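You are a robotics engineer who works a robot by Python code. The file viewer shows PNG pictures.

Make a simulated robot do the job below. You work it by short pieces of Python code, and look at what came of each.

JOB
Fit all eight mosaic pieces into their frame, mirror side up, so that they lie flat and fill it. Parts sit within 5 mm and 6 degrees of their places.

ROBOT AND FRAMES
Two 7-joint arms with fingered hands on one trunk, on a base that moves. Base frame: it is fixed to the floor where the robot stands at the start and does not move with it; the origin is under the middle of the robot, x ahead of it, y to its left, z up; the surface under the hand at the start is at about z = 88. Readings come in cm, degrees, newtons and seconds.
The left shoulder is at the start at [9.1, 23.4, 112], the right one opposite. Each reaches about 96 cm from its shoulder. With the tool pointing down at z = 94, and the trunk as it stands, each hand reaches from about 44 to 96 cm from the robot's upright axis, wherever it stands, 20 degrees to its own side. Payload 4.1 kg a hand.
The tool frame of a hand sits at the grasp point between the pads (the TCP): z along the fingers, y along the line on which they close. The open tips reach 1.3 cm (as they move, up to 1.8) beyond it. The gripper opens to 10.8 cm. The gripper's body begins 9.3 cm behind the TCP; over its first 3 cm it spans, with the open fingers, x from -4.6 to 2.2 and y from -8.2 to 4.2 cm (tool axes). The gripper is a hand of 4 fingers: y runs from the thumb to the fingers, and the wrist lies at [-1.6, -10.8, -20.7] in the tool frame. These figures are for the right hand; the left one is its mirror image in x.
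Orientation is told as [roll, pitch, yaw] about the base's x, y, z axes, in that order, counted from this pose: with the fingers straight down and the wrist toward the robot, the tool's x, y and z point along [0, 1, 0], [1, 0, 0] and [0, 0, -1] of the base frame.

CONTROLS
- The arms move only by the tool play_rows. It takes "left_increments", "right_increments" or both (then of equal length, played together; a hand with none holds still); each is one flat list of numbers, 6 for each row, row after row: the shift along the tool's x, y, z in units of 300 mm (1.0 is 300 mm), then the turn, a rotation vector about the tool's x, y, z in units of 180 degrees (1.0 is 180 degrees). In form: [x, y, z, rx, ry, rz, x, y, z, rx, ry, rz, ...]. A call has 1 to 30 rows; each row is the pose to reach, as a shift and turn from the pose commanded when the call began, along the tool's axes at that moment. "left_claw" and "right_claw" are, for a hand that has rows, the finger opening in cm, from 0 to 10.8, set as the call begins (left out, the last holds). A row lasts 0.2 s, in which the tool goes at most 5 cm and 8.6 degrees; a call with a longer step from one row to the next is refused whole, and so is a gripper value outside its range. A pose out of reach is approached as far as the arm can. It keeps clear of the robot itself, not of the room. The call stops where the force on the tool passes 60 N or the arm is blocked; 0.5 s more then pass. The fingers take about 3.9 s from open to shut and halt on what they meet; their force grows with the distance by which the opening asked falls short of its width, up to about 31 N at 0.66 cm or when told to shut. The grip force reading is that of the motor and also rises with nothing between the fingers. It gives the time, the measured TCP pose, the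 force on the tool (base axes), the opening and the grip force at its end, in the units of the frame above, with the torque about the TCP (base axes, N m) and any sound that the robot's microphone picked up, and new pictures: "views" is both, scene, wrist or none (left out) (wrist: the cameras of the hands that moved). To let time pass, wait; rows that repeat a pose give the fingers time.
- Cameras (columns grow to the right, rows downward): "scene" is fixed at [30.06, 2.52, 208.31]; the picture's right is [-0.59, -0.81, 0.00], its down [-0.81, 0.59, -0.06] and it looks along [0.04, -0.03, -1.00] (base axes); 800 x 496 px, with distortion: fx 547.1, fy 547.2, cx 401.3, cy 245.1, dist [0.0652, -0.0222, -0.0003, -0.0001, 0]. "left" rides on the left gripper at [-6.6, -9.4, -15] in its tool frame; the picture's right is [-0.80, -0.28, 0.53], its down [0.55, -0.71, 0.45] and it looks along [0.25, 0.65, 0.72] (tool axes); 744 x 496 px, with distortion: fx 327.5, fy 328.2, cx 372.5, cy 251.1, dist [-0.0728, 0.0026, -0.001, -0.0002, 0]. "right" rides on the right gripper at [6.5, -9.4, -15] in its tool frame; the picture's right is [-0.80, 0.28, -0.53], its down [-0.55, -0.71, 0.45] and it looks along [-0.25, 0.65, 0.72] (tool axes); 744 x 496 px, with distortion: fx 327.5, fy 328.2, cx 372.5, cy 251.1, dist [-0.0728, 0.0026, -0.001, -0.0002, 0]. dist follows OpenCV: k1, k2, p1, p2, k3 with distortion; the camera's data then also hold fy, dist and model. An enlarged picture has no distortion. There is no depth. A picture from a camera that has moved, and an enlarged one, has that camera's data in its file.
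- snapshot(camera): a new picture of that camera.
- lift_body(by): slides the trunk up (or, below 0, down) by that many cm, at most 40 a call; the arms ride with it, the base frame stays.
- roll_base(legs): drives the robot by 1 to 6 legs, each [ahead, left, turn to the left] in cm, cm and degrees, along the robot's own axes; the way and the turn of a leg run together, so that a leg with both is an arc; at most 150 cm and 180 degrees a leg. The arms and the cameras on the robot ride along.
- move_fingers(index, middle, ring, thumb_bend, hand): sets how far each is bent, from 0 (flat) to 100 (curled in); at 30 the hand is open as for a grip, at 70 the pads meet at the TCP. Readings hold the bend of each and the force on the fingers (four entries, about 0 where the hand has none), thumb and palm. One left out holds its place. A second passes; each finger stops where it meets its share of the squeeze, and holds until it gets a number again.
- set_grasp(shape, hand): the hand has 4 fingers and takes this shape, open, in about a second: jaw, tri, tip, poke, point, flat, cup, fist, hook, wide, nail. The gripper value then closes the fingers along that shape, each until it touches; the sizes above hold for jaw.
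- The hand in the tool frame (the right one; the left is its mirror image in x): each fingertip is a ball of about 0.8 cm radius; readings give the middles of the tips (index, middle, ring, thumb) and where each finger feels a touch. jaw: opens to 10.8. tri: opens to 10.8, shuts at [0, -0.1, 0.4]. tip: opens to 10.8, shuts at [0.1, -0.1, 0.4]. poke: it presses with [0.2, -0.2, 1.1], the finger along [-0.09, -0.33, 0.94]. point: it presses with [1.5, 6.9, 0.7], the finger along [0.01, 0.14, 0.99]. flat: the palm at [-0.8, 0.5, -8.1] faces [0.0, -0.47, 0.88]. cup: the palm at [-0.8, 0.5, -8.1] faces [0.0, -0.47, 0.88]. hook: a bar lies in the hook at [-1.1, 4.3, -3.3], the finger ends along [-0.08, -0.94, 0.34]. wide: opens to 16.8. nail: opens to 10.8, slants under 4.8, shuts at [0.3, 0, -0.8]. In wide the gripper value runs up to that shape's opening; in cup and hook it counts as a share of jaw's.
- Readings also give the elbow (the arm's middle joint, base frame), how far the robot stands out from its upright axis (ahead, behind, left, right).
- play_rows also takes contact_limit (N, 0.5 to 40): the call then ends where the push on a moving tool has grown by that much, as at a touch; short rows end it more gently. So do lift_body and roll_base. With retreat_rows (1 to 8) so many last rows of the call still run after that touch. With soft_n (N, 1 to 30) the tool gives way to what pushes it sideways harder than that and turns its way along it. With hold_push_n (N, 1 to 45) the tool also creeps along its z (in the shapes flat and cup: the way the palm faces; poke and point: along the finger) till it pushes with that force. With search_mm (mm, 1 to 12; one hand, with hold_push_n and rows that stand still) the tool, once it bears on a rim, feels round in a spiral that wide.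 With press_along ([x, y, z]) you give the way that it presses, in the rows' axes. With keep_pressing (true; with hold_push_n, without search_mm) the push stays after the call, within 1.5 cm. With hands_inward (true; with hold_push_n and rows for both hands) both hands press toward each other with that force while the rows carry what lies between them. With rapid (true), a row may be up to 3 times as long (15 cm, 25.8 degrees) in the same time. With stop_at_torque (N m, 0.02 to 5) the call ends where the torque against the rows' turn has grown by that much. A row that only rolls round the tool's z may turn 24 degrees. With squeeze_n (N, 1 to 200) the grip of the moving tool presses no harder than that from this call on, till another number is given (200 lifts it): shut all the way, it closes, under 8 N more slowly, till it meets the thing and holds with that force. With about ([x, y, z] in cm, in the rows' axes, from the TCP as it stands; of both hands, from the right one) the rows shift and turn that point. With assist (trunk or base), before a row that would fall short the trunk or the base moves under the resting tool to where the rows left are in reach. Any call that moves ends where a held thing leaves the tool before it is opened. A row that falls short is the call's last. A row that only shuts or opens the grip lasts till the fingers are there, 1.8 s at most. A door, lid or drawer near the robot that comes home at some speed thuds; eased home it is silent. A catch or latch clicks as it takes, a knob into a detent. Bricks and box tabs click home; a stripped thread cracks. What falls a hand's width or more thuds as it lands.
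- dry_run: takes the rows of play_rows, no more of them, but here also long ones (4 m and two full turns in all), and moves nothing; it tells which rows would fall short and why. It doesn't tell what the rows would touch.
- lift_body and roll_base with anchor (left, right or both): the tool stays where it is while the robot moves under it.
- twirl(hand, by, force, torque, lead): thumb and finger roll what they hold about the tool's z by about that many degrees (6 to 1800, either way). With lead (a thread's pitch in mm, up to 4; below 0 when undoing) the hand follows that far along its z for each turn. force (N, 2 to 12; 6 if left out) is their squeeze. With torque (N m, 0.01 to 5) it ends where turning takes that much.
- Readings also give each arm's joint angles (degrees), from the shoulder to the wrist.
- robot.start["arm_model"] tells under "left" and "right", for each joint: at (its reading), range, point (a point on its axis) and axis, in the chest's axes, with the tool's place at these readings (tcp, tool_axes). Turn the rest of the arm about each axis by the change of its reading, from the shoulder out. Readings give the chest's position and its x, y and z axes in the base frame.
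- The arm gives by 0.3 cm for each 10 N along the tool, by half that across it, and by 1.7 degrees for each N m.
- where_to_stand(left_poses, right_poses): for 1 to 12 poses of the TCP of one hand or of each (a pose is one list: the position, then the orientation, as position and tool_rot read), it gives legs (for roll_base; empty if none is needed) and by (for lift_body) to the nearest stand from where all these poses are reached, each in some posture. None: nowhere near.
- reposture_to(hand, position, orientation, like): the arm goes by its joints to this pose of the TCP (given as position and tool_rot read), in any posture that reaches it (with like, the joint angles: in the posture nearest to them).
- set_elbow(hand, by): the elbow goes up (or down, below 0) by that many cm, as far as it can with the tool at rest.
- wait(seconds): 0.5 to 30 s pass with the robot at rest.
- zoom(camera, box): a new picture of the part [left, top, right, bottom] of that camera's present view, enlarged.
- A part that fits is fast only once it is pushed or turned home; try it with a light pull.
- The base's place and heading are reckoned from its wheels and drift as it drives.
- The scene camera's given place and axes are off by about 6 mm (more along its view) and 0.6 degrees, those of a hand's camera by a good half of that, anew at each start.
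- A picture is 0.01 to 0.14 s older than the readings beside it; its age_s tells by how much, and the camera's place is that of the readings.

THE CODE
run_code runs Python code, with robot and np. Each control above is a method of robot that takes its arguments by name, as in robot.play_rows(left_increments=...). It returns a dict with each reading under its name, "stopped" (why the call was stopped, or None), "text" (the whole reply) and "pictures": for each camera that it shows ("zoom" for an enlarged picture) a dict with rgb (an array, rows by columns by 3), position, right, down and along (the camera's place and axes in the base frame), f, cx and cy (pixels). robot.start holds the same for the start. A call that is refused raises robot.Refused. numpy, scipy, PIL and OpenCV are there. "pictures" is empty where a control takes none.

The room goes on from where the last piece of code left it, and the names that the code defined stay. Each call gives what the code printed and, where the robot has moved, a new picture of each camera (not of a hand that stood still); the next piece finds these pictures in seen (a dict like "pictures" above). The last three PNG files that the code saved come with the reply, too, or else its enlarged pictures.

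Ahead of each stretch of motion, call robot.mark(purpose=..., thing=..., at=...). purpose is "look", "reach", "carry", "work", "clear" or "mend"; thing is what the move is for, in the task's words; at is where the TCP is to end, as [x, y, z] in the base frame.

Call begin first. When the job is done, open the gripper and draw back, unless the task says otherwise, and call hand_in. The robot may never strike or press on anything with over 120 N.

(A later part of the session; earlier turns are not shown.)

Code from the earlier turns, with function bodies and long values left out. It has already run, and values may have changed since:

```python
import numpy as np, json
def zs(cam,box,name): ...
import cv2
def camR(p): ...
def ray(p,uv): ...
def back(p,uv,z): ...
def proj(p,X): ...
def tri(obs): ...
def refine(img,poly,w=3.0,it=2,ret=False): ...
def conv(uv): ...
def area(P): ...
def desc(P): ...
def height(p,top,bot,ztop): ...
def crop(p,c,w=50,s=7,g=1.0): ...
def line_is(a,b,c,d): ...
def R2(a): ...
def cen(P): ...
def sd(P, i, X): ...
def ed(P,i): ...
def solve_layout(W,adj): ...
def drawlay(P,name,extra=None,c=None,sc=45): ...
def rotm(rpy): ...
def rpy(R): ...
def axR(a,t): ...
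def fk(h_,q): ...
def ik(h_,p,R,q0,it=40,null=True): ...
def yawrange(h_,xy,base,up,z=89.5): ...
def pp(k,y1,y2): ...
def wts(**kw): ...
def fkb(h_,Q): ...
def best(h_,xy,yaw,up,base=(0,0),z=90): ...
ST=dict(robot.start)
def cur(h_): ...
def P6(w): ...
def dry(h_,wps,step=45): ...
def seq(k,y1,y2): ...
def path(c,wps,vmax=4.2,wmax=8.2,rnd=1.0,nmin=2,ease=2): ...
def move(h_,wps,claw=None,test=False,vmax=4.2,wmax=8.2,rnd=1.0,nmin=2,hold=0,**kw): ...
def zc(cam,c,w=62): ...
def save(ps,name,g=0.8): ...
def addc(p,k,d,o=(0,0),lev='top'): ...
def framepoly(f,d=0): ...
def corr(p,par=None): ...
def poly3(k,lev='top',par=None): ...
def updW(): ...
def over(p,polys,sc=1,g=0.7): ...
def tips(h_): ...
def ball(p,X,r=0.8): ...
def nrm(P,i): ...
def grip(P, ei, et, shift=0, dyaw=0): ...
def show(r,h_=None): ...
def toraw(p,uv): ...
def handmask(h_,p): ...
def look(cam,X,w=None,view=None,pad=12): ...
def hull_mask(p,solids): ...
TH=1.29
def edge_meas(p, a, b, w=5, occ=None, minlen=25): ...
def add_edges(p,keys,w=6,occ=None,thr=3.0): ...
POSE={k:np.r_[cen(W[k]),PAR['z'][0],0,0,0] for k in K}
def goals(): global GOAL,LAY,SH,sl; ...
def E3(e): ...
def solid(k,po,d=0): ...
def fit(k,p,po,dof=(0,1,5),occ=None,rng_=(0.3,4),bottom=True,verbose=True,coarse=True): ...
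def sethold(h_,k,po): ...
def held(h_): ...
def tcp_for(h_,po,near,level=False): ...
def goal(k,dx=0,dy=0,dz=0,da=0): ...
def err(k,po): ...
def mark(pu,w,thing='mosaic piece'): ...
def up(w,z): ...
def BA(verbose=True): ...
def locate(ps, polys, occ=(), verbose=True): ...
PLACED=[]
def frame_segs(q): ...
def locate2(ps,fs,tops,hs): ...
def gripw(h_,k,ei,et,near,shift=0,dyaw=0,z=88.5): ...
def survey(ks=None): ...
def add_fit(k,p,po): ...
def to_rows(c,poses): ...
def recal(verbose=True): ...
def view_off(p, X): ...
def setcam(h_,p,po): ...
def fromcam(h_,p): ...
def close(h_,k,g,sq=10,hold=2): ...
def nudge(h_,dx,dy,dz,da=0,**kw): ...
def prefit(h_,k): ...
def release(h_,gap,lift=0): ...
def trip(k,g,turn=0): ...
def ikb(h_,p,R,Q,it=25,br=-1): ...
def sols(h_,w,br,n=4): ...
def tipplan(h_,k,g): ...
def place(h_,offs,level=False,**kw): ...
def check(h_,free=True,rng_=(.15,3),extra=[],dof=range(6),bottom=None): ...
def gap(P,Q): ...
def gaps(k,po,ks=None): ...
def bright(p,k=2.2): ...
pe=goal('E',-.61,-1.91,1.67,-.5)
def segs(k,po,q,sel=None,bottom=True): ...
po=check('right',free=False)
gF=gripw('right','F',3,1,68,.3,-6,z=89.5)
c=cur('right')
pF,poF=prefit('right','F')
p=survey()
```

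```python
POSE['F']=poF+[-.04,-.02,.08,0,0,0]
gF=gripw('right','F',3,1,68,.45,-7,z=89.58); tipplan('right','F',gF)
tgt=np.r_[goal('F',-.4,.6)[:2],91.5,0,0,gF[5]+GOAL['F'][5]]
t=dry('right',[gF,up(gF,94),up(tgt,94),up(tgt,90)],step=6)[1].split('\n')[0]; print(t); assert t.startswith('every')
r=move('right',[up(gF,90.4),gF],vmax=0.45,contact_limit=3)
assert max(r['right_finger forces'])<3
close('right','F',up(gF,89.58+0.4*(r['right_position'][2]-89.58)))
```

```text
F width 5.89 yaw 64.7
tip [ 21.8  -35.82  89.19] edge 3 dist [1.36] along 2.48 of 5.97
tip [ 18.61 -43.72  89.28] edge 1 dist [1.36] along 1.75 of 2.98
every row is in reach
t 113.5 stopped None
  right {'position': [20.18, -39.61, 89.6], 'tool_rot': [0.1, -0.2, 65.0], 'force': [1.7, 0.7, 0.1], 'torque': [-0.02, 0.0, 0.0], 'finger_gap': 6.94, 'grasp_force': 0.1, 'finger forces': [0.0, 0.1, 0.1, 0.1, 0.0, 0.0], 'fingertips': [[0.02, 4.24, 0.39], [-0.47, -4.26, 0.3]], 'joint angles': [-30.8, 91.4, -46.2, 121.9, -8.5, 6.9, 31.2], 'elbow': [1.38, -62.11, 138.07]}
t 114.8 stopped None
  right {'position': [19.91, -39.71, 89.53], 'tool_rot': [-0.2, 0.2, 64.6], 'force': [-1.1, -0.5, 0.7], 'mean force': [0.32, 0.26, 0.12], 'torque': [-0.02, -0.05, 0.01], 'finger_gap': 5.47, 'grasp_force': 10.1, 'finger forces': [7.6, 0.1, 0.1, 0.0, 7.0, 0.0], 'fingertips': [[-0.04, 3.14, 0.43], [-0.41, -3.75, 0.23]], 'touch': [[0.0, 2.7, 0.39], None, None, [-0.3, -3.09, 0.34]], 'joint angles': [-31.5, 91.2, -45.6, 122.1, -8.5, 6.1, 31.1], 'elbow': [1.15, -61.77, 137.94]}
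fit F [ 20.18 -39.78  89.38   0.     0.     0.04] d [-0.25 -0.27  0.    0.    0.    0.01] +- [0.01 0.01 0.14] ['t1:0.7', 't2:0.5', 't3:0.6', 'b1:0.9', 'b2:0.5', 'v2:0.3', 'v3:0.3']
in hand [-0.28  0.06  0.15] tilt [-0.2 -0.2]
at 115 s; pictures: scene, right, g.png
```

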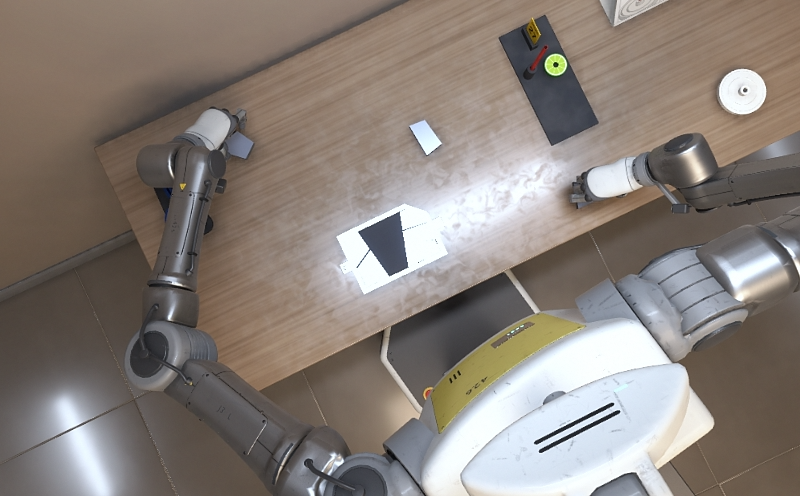

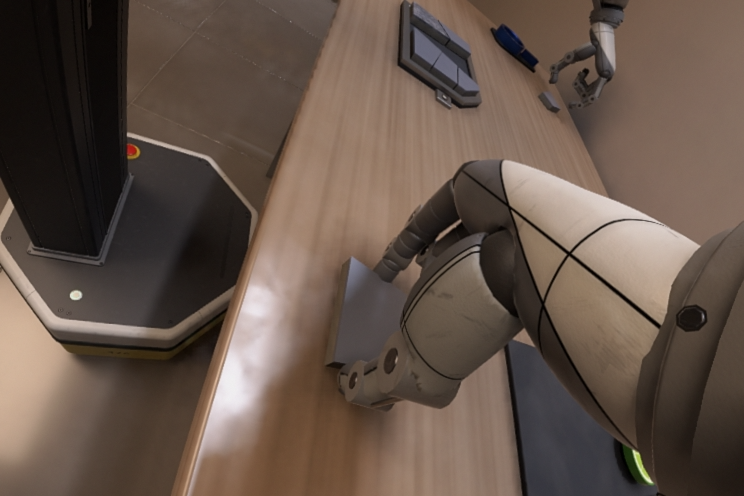

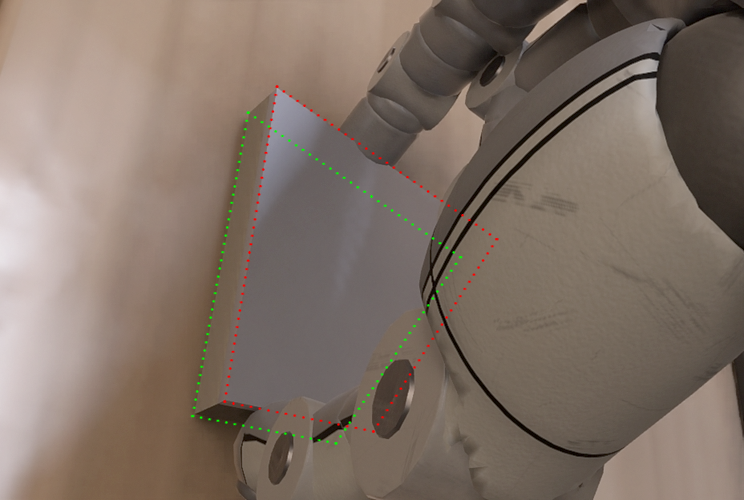

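```python
def tipgaps(h_,w,opening=0):
    F_=np.array(ST[h_+'_fingertips'])[[0,3]]+[[0,opening,0],[0,-opening,0]]; T=w[:3]+F_@rotm(w[3:]).T
    return [{k:round(-cv2.pointPolygonTest(solid(k,POSE[k])[:,:2].astype(np.float32),(float(X[0]),float(X[1])),True),2) for k in PLACED} for X in T]
fg=tcp_for('right',goal('F',.1,-.15),-9); print(tipgaps('right',fg)[1],tipgaps('right',fg,.4)[1],gaps('F',goal('F',.1,-.15)))
tg=tcp_for('right',goal('F',-.4,.6,1.7),-9); c=cur('right'); print(tg)
mark('carry',fg)
r=move('right',[up(c,94),up(tg,94),tg],vmax=3.2)
po=check('right',free=False,bottom=True); print(gaps('F',po))
```

```text
{'G': 1.02, 'H': 6.77, 'B': 6.1, 'D': 2.98, 'E': 1.07} {'G': 0.84, 'H': 6.9, 'B': 6.04, 'D': 3.31, 'E': 0.96} {'D': 0.1, 'E': 0.09, 'w0': -0.0, 'w1': 0.92}
[38.87  0.62 91.64  0.    0.   -9.02]
t 119.8 stopped None
  right {'position': [39.05, 0.49, 91.51], 'tool_rot': [0.2, -0.1, -9.1], 'force': [-0.5, -0.9, -0.9], 'torque': [0.0, -0.04, 0.01], 'finger_gap': 5.22, 'grasp_force': 10.2, 'finger forces': [9.5, 0.0, 0.0, 0.1, 9.1, 0.0], 'fingertips': [[-0.04, 3.14, 0.43], [-0.41, -3.75, 0.23]], 'touch': [[-0.01, 2.69, 0.48], None, None, [-0.14, -3.05, 0.28]], 'joint angles': [25.1, 19.0, -83.1, 119.8, -11.1, -107.7, 95.7], 'elbow': [24.79, -32.37, 105.0]}
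view v_r119.8 [-0.21  0.04 -0.1   0.35  0.32  0.06] n 29 rms 0.87
as held before [-0.29  0.57  1.6   0.  ]
fit F [ 38.98   0.29  91.39  -0.     0.58 -74.33] d [-0.01  0.01 -0.01 -0.7   0.77 -0.76] +- [0.02 0.01 0.03 0.44 0.48 0.21] ['t1:0.0', 't2:0.2', 't3:0.3', 'b1:0.2', 'b2:0.4', 'v2:0.1', 'v3:0.3']
ERR [-0.3   0.57  1.6  -0.75] tilt [-0.    0.58]
in hand [-0.21 -0.04  0.12] tilt [-0.32  0.34]
{'D': 0.63, 'E': 0.68, 'w0': 0.36}
at 120 s; pictures: scene, right, a.png
```

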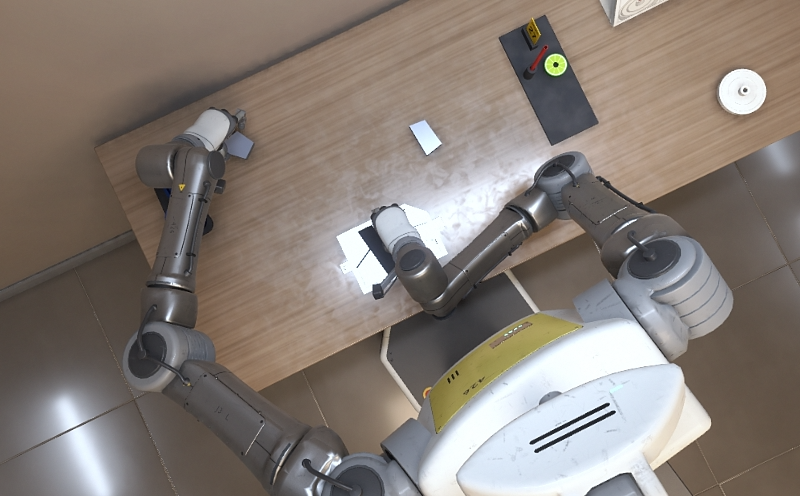

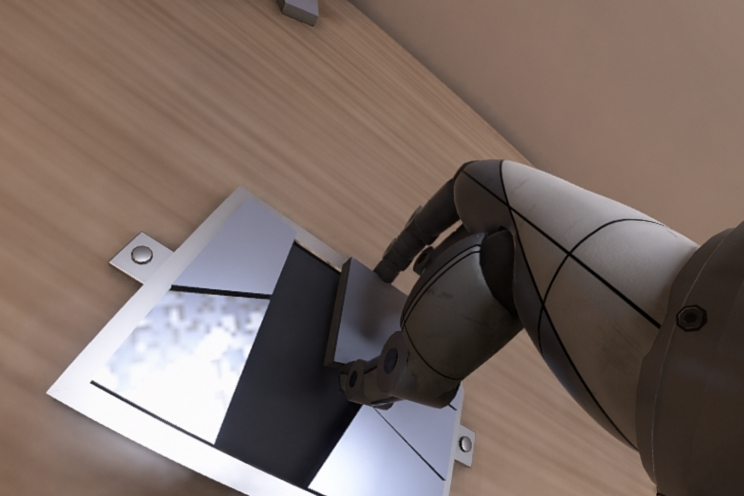

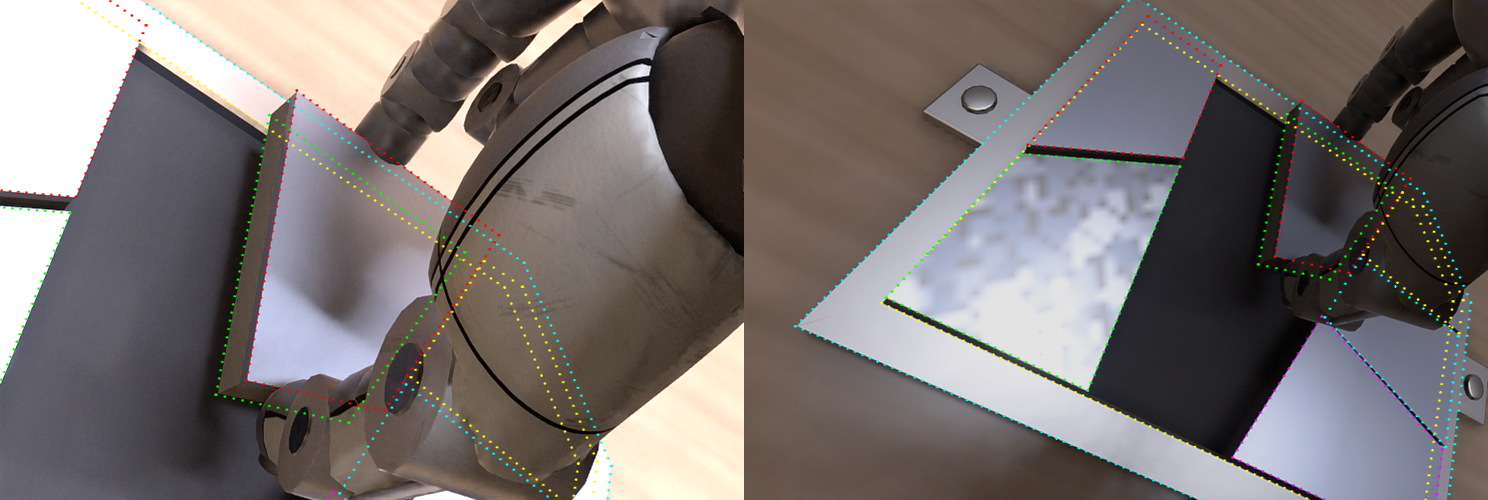

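```python
r=place('right',[(-.17,.2,.48),(.04,-.15,.34)])
po=check('right',free=False,bottom=True); print(gaps('F',po))
```

```text
t 121.5 stopped None
  right {'position': [39.33, -0.19, 90.64], 'tool_rot': [-0.3, 0.3, -8.6], 'force': [-0.5, -0.3, -0.5], 'torque': [0.0, -0.03, -0.04], 'finger_gap': 5.23, 'grasp_force': 9.9, 'finger forces': [9.0, 0.0, 0.0, 0.1, 9.3, 0.0], 'fingertips': [[-0.04, 3.14, 0.43], [-0.41, -3.75, 0.23]], 'touch': [[-0.04, 2.71, 0.38], None, None, [-0.18, -3.09, 0.35]], 'joint angles': [24.8, 20.2, -83.0, 119.0, -10.8, -105.8, 95.2], 'elbow': [24.21, -33.09, 104.88]}
view v_r121.5 [-0.36  0.09 -0.12  0.33  0.29  0.03] n 27 rms 0.8
as held before [ 0.13 -0.1   0.66 -0.27]
fit F [ 39.27  -0.44  90.45  -0.44  -0.02 -73.87] d [-0.01  0.   -0.    0.02 -0.22 -0.03] +- [0.02 0.01 0.03 0.57 0.47 0.25] ['t2:0.1', 't3:0.2', 'b1:0.1', 'b2:0.3', 'v2:0.1', 'v3:0.2']
ERR [ 0.12 -0.1   0.66 -0.3 ] tilt [-0.44 -0.02]
in hand [-0.26 -0.02  0.19] tilt [-0.1   0.09]
{'D': 0.14, 'E': 0.15, 'w0': -0.03, 'w1': 0.95}
at 122 s; pictures: scene, right, a.png
```

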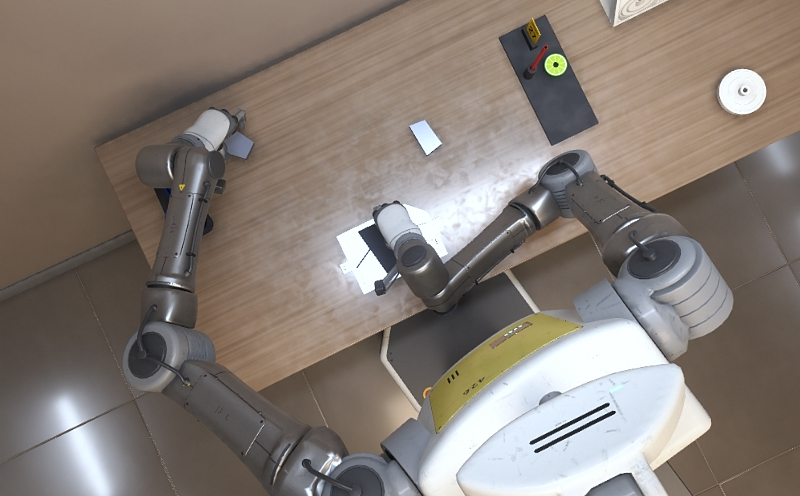

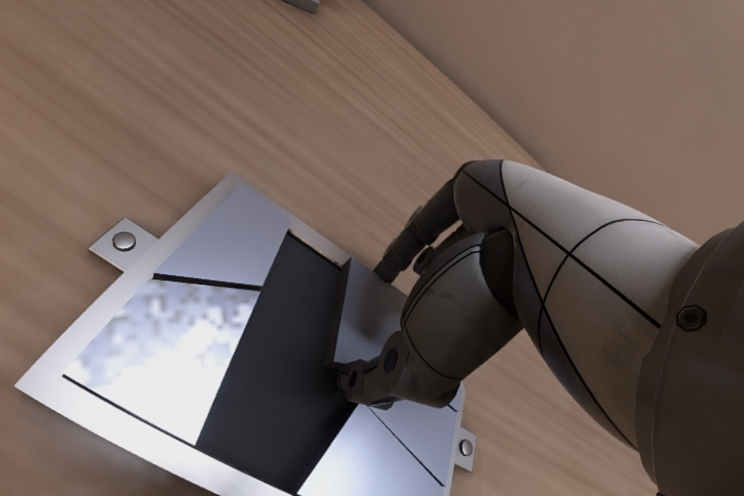

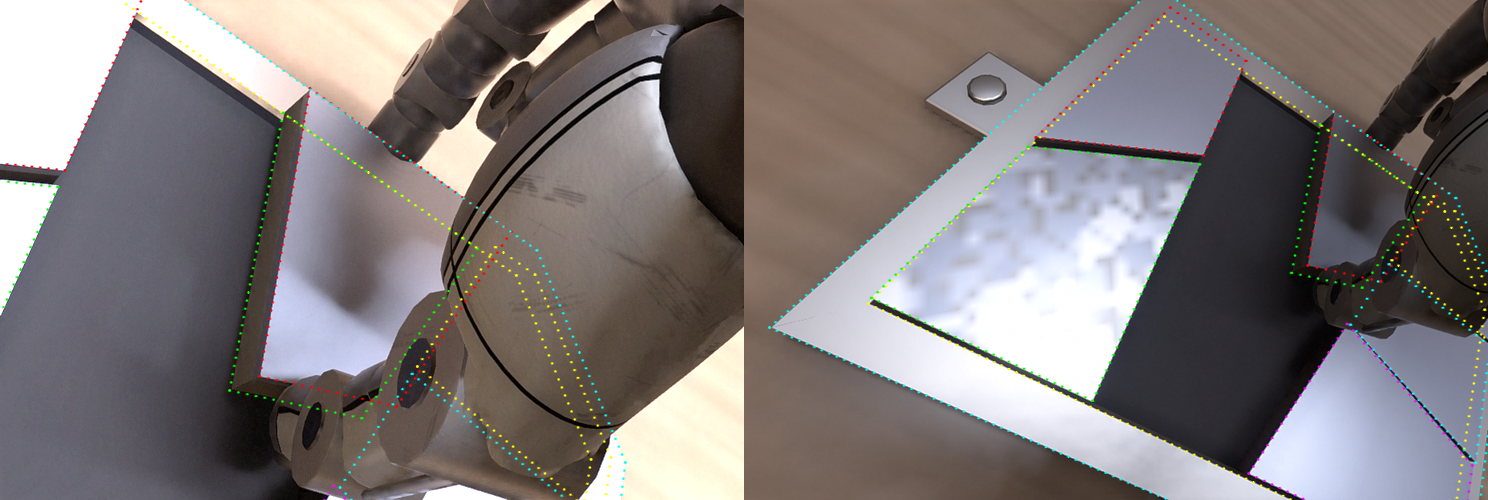

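```python
r=nudge('right',-.07,-.1,-.42,.2,contact_limit=3)
po=check('right',free=False,bottom=True); print(gaps('F',po))
```

```text
t 122.8 stopped stopped in row 4 (right hand): the force on the tool changed by as much as was asked; the commanded pose now lies on the row's line, as far along as the tool got
  right {'position': [39.29, -0.16, 90.52], 'tool_rot': [-0.4, 0.2, -8.6], 'force': [-0.4, 0.4, -0.1], 'torque': [0.03, -0.01, 0.02], 'finger_gap': 5.23, 'grasp_force': 10.2, 'finger forces': [9.1, 0.0, 0.0, 0.1, 9.2, 0.1], 'fingertips': [[-0.04, 3.14, 0.43], [-0.41, -3.75, 0.23]], 'touch': [[-0.03, 2.66, 0.44], None, None, [-0.22, -3.17, 0.3]], 'joint angles': [24.6, 20.2, -83.0, 118.9, -11.1, -105.7, 95.2], 'elbow': [24.33, -33.05, 105.29]}
view v_r122.8 [-0.27  0.1   0.04  0.33  0.36  0.07] n 28 rms 0.86
as held before [ 0.05 -0.13  0.54 -0.3 ]
fit F [ 39.2   -0.47  90.33  -0.57  -0.15 -73.91] d [-0.01 -0.01 -0.   -0.11 -0.08 -0.03] +- [0.02 0.01 0.03 0.56 0.46 0.25] ['t2:0.1', 't3:0.2', 'b1:0.1', 'b2:0.3', 'v2:0.1', 'v3:0.3']
ERR [ 0.05 -0.14  0.54 -0.33] tilt [-0.57 -0.15]
in hand [-0.32 -0.05  0.19] tilt [-0.02  0.26]
{'D': 0.07, 'E': 0.09, 'w0': 0.03, 'w1': 0.97}
at 123 s; pictures: scene, a.png
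```

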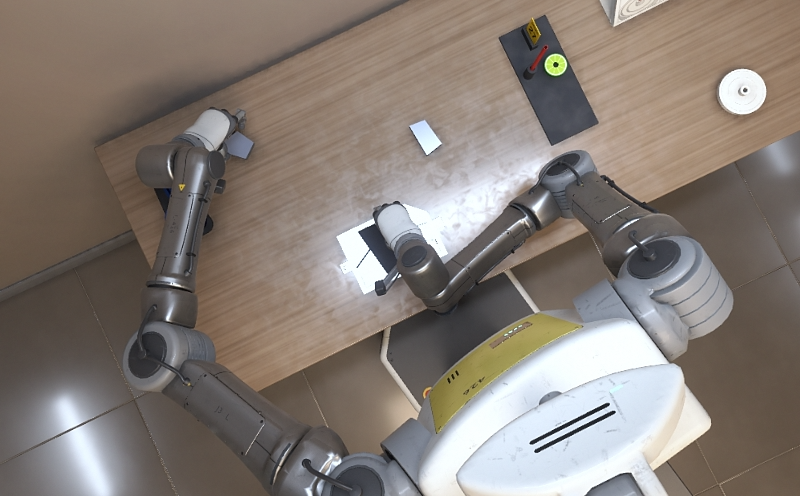

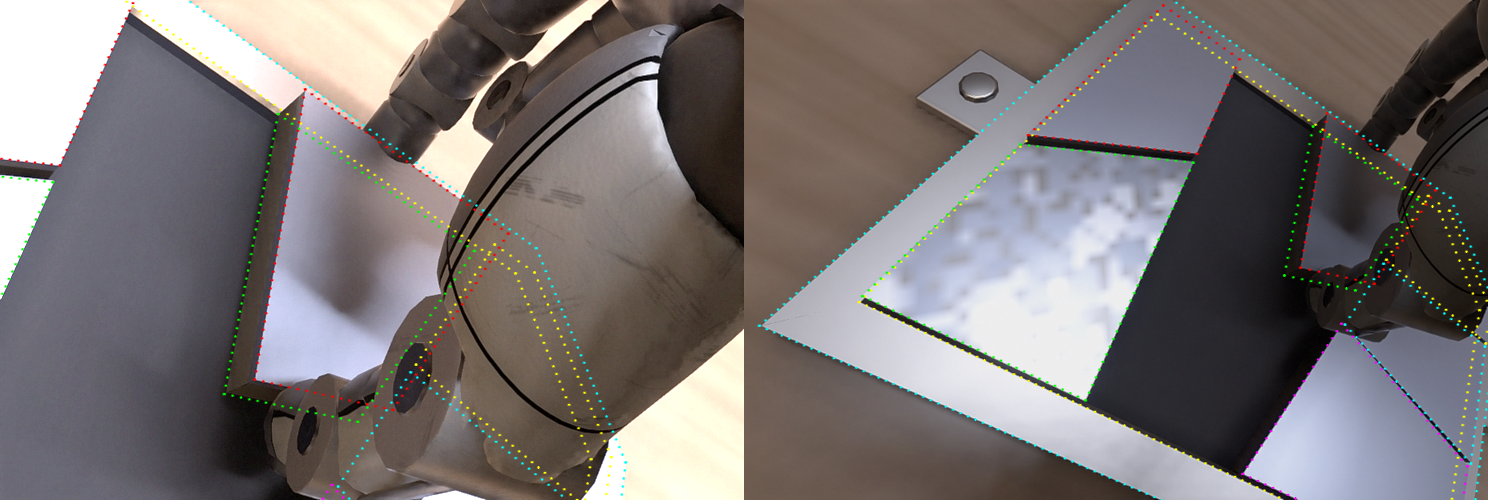

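```python
release('right',6.5)
gC=gripw('right','C',3,1,87); mark('reach',gC); c=cur('right')
r=move('right',[up(c,95),up(gC,95),up(gC,92)],vmax=2.8)
pC,poC=prefit('right','C')
p=survey(); save([over(pC,[solid('C',poC),solid('C',poC,TH)]),over(p,[solid(k,POSE[k]) for k in PLACED])],'a.png',1)
```

```text
t 124.3 stopped None
  right {'position': [39.18, -0.17, 90.56], 'tool_rot': [-0.4, 0.2, -8.5], 'force': [-0.2, -0.6, 0.5], 'mean force': [-0.37, -0.2, 0.62], 'torque': [-0.02, -0.02, 0.03], 'finger_gap': 6.8, 'grasp_force': 0.1, 'finger forces': [0.0, 0.1, 0.0, 0.0, 0.1, 0.0], 'fingertips': [[0.06, 4.08, 0.38], [-0.42, -4.16, 0.29]], 'joint angles': [24.6, 20.0, -83.0, 118.7, -11.0, -105.6, 95.3], 'elbow': [24.36, -32.96, 104.88]}
C width 3.89 yaw 85.2
t 128.9 stopped None
  right {'position': [51.38, -18.46, 91.86], 'tool_rot': [-0.2, -0.3, 85.3], 'force': [0.0, -0.2, 0.3], 'torque': [0.04, -0.04, -0.03], 'finger_gap': 6.73, 'grasp_force': 0.0, 'finger forces': [0.0, 0.0, 0.0, 0.0, 0.0, 0.0], 'fingertips': [[-0.02, 4.04, 0.47], [-0.43, -3.98, 0.29]], 'joint angles': [85.3, 53.6, -134.1, 112.0, 71.7, 5.1, -6.1], 'elbow': [41.11, -44.51, 141.85]}
fit C [ 51.21 -18.54  89.3    0.     0.     0.03] d [-0.03 -0.05  0.    0.    0.    0.03] +- [0.01 0.01 0.13] ['t1:0.2', 't2:0.2', 't3:1.2', 'b1:1.5', 'b2:0.3', 'v2:0.1', 'v3:0.1']
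fit C [ 51.18 -18.6   89.43   0.     0.    -0.01] d [-0.03 -0.07  0.14  0.    0.   -0.04] +- [0.01 0.03 0.05 0.12] ['t1:0.3', 't2:0.3', 't3:0.2', 'b1:1.5', 'b2:0.3', 'v2:0.0', 'v3:0.1']
fit G [31.41 -2.66 89.79  0.    0.    3.52] d [ 0. -0.  0.  0.  0.  0.] +- [0.01 0.01 0.16] ['t0:0.3', 't1:0.2', 't2:0.3', 't3:0.3']
    G ERR [-0.08  0.    0.    0.13]
fit H [ 40.39   8.17  89.79   0.     0.   170.13] d [-0.   -0.    0.    0.    0.   -0.05] +- [0.02 0.01 0.2 ] ['t0:0.2', 't1:0.7', 't2:0.4', 't3:0.7']
    H ERR [0.13 0.09 0.   0.05]
fit B [ 34.35   8.41  89.79   0.     0.   144.2 ] d [-0.  0.  0.  0.  0. -0.] +- [0.01 0.01 0.17] ['t0:0.2', 't1:0.1', 't2:0.3', 't3:0.1']
    B ERR [-0.1   0.05  0.   -0.05]
fit D [38.3  -5.12 89.79  0.    0.    5.17] d [ 0.02 -0.05  0.    0.    0.    0.08] +- [0.02 0.02 0.33] ['t0:0.1', 't1:1.2', 't2:0.4', 't3:0.8', 't4:0.8']
    D ERR [-0.02 -0.14  0.    0.17]
fit E [34.71 -4.38 89.79  0.    0.    3.95] d [-0.03  0.06  0.    0.    0.   -0.2 ] +- [0.02 0.01 0.33] ['t0:1.8', 't1:0.3', 't2:2.2', 't3:0.3']
    E ERR [-0.15 -0.04  0.    0.65]
fit F [ 39.22  -0.33  89.79   0.     0.   -74.26] d [ 0.02  0.14  0.    0.    0.   -0.35] +- [0.01 0.01 0.19] ['t0:0.3', 't1:0.0', 't2:0.5', 't3:0.5']
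    F ERR [ 0.04  0.01  0.   -0.68]
at 129 s; pictures: scene, right, a.png
```

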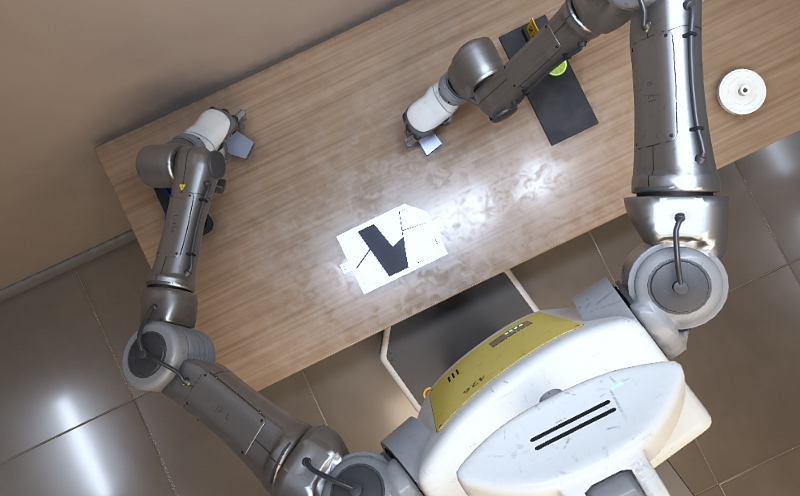

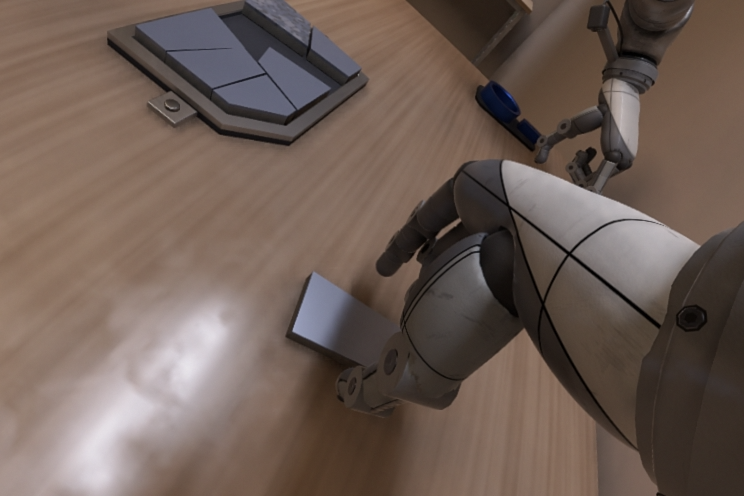

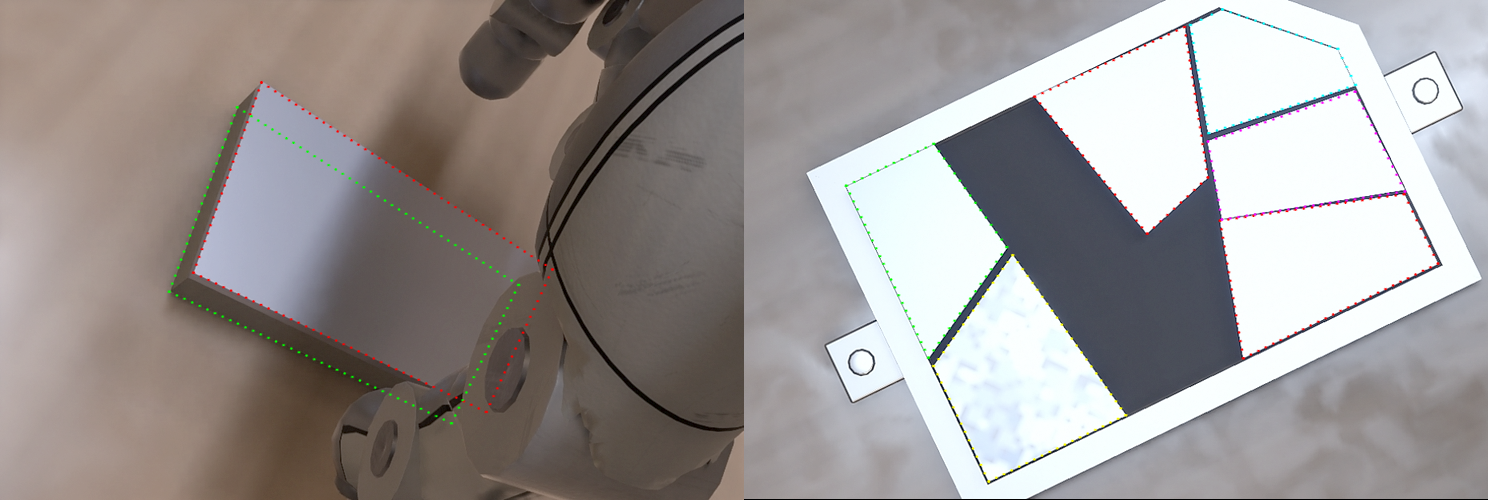

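```python
pw=look('right',poly3('out')); tops=[solid(k,POSE[k]) for k in PLACED]; locate2([pw],frame_segs(corr(pw)),tops,None)
for o_ in [(0,0,0,0),(-.1,0,0,0),(-.1,.05,0,0),(-.2,.05,0,0)]: print(o_,gaps('A',goal('A',*o_)))
for o_ in [(0,0,0,0),(0,.05,0,0),(-.1,.03,0,-.3)]: print(o_,gaps('C',goal('C',*o_)))
pA,poA=prefit('left','A')
save([pw,over(pw,tops),over(pA,[solid('A',poA),solid('A',poA,TH-.1)])],'a.png',.85)
POSE['A']=poA; gA=gripw('left','A',1,3,-62,-.1,2,z=88.68); tipplan('left','A',gA); print(cur('left'),gA)
tgt=np.r_[goal('A')[:2],91.5,0,0,gA[5]+GOAL['A'][5]]
print(dry('left',[gA,up(gA,93),up(tgt,93),up(tgt,89)],step=6)[1].split('\n')[0])
```

```text
view v_r128.9 [-0.04  0.08  0.18  0.   -0.08  0.02] n 29 rms 1.24
(0, 0, 0, 0) {'G': 0.13, 'B': 0.18, 'E': 0.19, 'F': 0.15, 'w3': 0.09}
(-0.1, 0, 0, 0) {'G': 0.1, 'B': 0.16, 'E': 0.16, 'F': 0.25, 'w3': -0.01}
(-0.1, 0.05, 0, 0) {'G': 0.15, 'B': 0.11, 'E': 0.21, 'F': 0.23, 'w3': -0.01}
(-0.2, 0.05, 0, 0) {'G': 0.12, 'B': 0.09, 'E': 0.18, 'F': 0.33, 'w3': -0.11}
(0, 0, 0, 0) {'H': 0.18, 'B': 0.17, 'F': 0.08, 'w0': 0.09}
(0, 0.05, 0, 0) {'H': 0.13, 'B': 0.13, 'F': 0.12, 'w0': 0.09}
(-0.1, 0.03, 0, -0.3) {'H': 0.13, 'B': 0.11, 'F': 0.15, 'w0': 0.18}
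fit A [74.03 16.43 89.3   0.    0.    0.24] d [0.01 0.05 0.   0.   0.   0.24] +- [0.01 0.01 0.18] ['t0:0.2', 't1:0.3', 't2:0.4', 't3:0.7', 'b2:0.3', 'b3:1.4', 'v2:0.6']
fit A [74.04 16.42 89.27  0.    0.    0.25] d [ 0.01 -0.01 -0.02  0.    0.    0.01] +- [0.02 0.02 0.04 0.17] ['t0:0.1', 't1:0.2', 't2:0.3', 't3:0.5', 'b2:0.3', 'b3:1.5', 'v2:0.5']
A width 4.96 yaw -58.4
tip [75.94 12.94 89.08] edge 1 dist [1.19] along 1.09 of 4.41
tip [72.43 19.25 89.17] edge 3 dist [1.03] along 3.22 of 7.22
[ 74.07  15.79  91.51   0.1    0.   -59.1 ] [ 74.01  16.03  88.68   0.     0.   -58.43]
every row is in reach
at 129 s; pictures: scene, a.png
```

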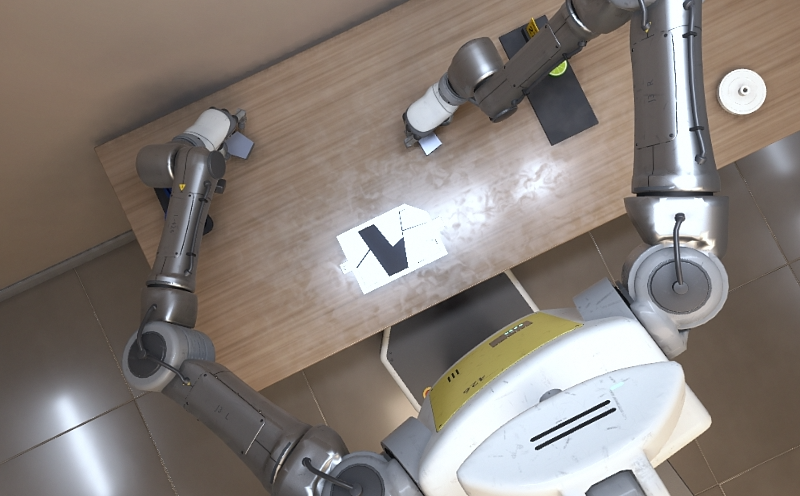

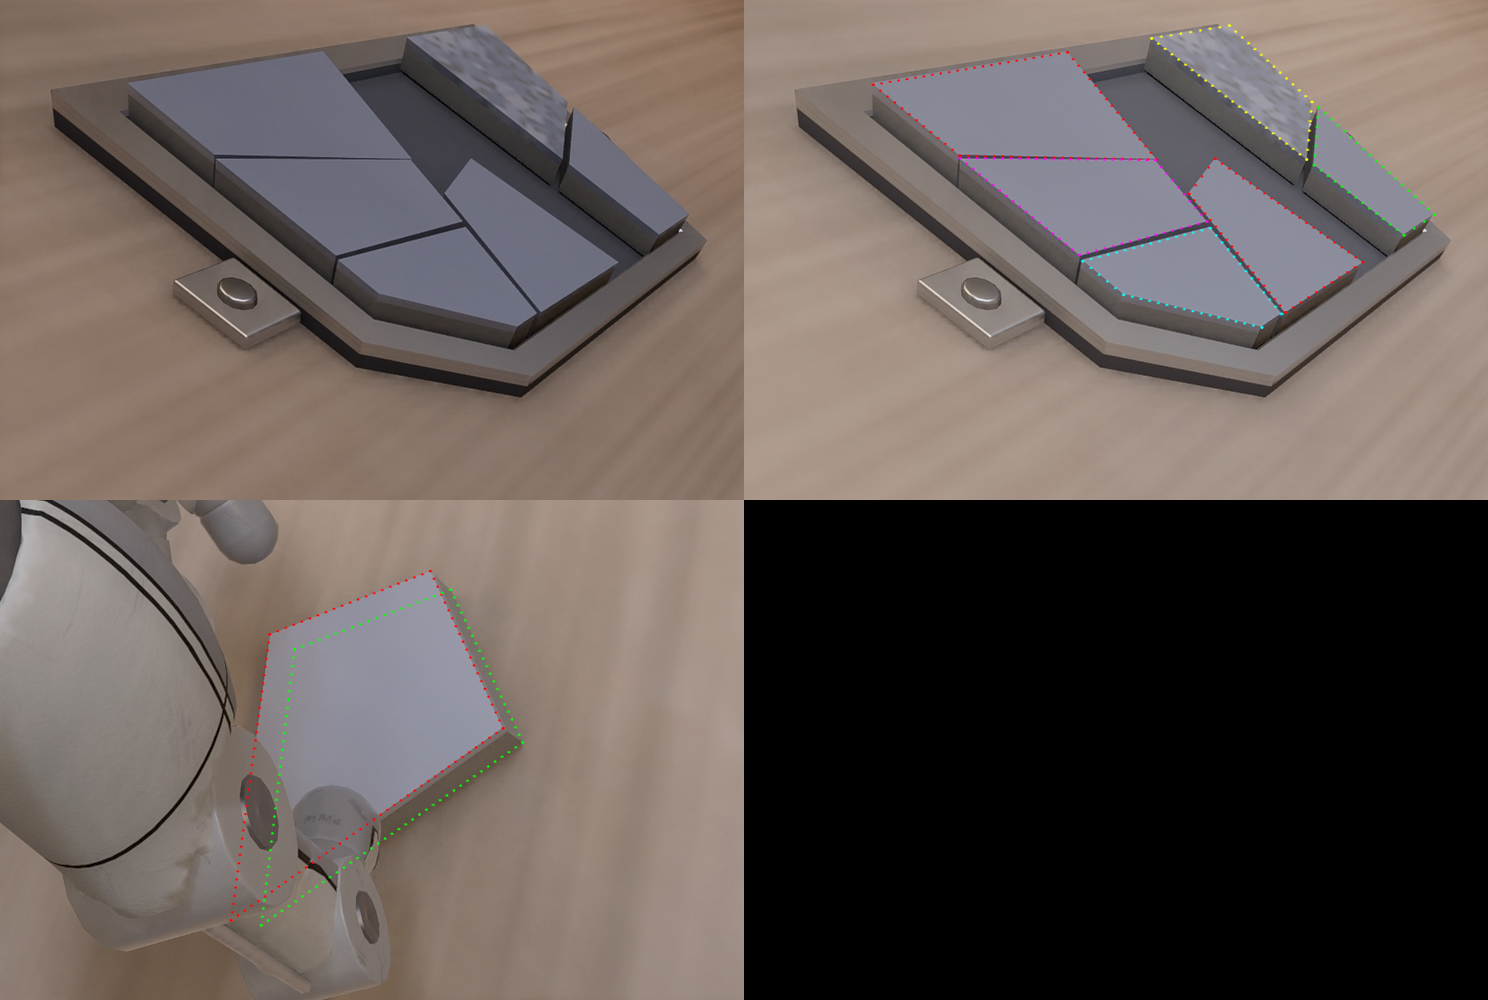

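```python
gA=gripw('left','A',1,3,-62,-.3,2,z=88.7); gA[:2]+=R2(gA[5])@[-.07,0]; tipplan('left','A',gA); mark('reach',gA)
r=move('left',[up(gA,90.2),gA],vmax=0.6,contact_limit=3)
assert max(r['left_finger forces'])<4 and r['left_position'][2]<89.05
close('left','A',up(gA,88.4+0.3*(r['left_position'][2]-88.7)))
```

```text
A width 4.89 yaw -58.4
tip [75.73 12.9  89.1 ] edge 1 dist [1.15] along 1.3 of 4.41
tip [72.22 19.22 89.19] edge 3 dist [1.13] along 3.03 of 7.22
t 130.8 stopped None
  left {'position': [73.83, 16.03, 88.79], 'tool_rot': [-0.1, 0.1, -58.7], 'force': [-0.1, -0.2, -0.2], 'torque': [-0.03, -0.02, 0.0], 'finger_gap': 5.61, 'grasp_force': 0.2, 'finger forces': [0.1, 0.0, 0.0, 0.0, 0.0, 0.0], 'fingertips': [[0.03, 3.65, -0.4], [0.34, -3.57, -0.49]], 'joint angles': [53.9, 35.8, -66.5, 66.6, 85.6, -39.5, -29.0], 'elbow': [39.41, 38.98, 122.13]}
t 132.9 stopped None
  left {'position': [73.71, 15.95, 88.47], 'tool_rot': [-0.1, 0.1, -58.3], 'force': [0.1, -0.2, 0.4], 'mean force': [0.02, -0.12, 0.33], 'torque': [0.02, -0.01, -0.01], 'finger_gap': 4.63, 'grasp_force': 10.2, 'finger forces': [7.8, 0.1, 0.1, 0.0, 7.9, 0.0], 'fingertips': [[-0.07, 2.84, -0.77], [0.2, -3.18, -0.85]], 'touch': [[0.09, 2.44, -0.7], None, None, [0.18, -2.56, -0.8]], 'joint angles': [53.6, 35.6, -66.7, 66.6, 84.9, -39.0, -28.1], 'elbow': [39.48, 38.9, 121.72]}
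fit A [73.99 16.5  89.3   0.    0.    0.29] d [-0.04  0.07  0.    0.    0.    0.05] +- [0.01 0.01 0.24] ['t1:1.4', 't2:0.9', 't3:1.2', 'b2:1.2', 'b3:1.5', 'v2:0.2', 'v3:0.1']
in hand [ 0.53 -0.32 -0.83] tilt [-0.1 -0.1]
at 133 s; pictures: scene, left, g.png
```

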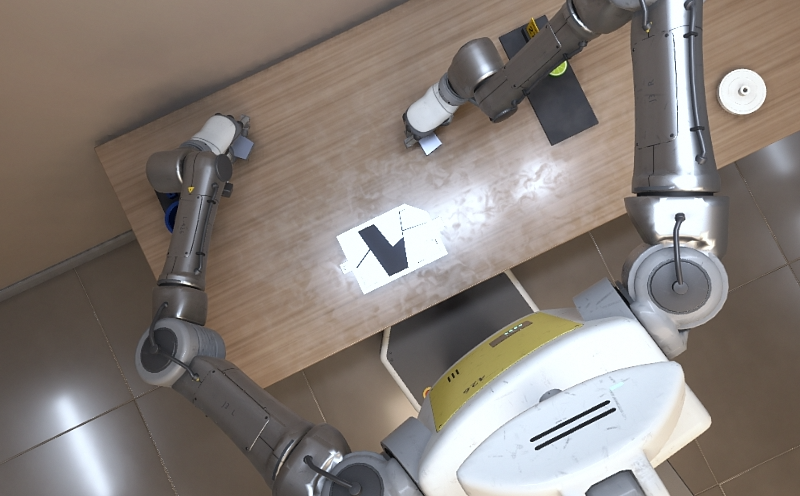

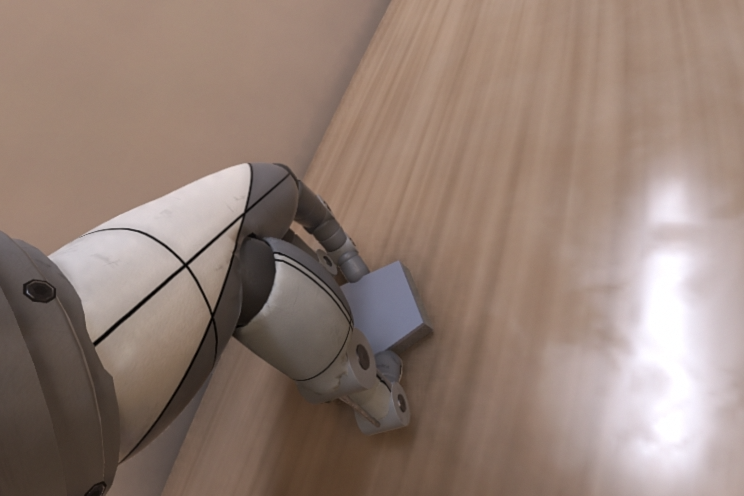

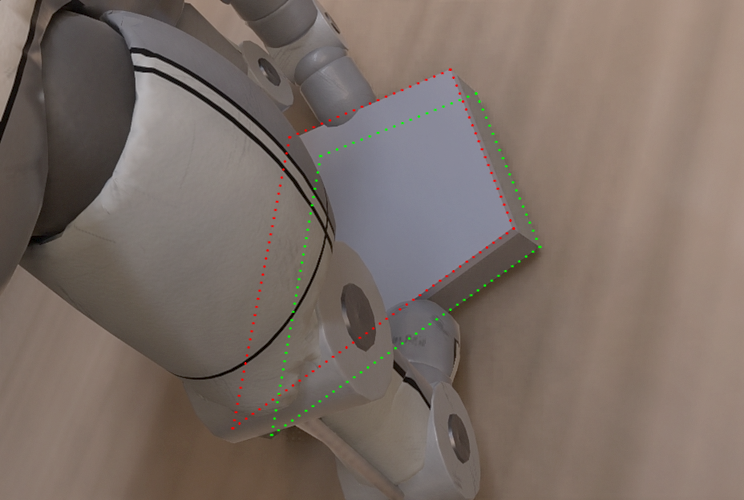

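```python
fg=tcp_for('left',goal('A',-.03,.02),-179); print(tipgaps('left',fg)[1])
tg=up(fg,fg[2]+1.85); c=cur('left'); mark('carry',fg)
r=move('left',[up(c,93),up(tg,93),tg],vmax=3.2)
po=check('left',free=False,bottom=True); print(gaps('A',po))
ps_=look('scene',solid('A',po),w=35); save([ps_,over(ps_,[solid('A',po),poly3('in')])],'b.png',1)
```

```text
{'G': 4.24, 'H': 3.6, 'B': 2.78, 'D': 5.71, 'E': 4.34, 'F': 1.6}
t 137.2 stopped None
  left {'position': [32.95, 3.16, 90.76], 'tool_rot': [0.0, 0.4, -177.5], 'force': [-0.4, -0.6, -0.1], 'torque': [0.02, 0.01, 0.0], 'finger_gap': 4.59, 'grasp_force': 10.0, 'finger forces': [8.0, 0.0, 0.1, 0.1, 7.9, 0.0], 'fingertips': [[-0.07, 2.84, -0.77], [0.22, -3.11, -0.8]], 'touch': [[0.0, 2.5, -0.82], None, None, [0.22, -2.52, -0.87]], 'joint angles': [55.7, 30.1, -85.2, 116.5, 91.9, -78.6, -84.3], 'elbow': [40.25, 35.24, 120.97]}
view v_l137.2 [-0.01  0.04  0.04  0.07 -0.09 -0.05] n 35 rms 1.21
as held before [-0.2  -0.02  1.75  0.23]
fit A [  33.13    2.91   91.55    1.36    0.8  -118.82] d [-0.    0.06  0.01  1.14  0.69  0.21] +- [0.02 0.01 0.03 0.46 0.63 0.29] ['t1:1.0', 't2:0.9', 't3:1.0', 'b2:0.9', 'b3:1.3', 'v2:0.5', 'v3:0.7']
ERR [-0.21  0.04  1.76  0.44] tilt [1.36 0.8 ]
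in hand [ 0.26 -0.18 -0.79] tilt [-0.03  1.18]
{'G': 0.1, 'B': 0.08, 'E': 0.2, 'F': 0.31, 'w3': -0.13}
at 137 s; pictures: scene, left, a.png, b.png
```

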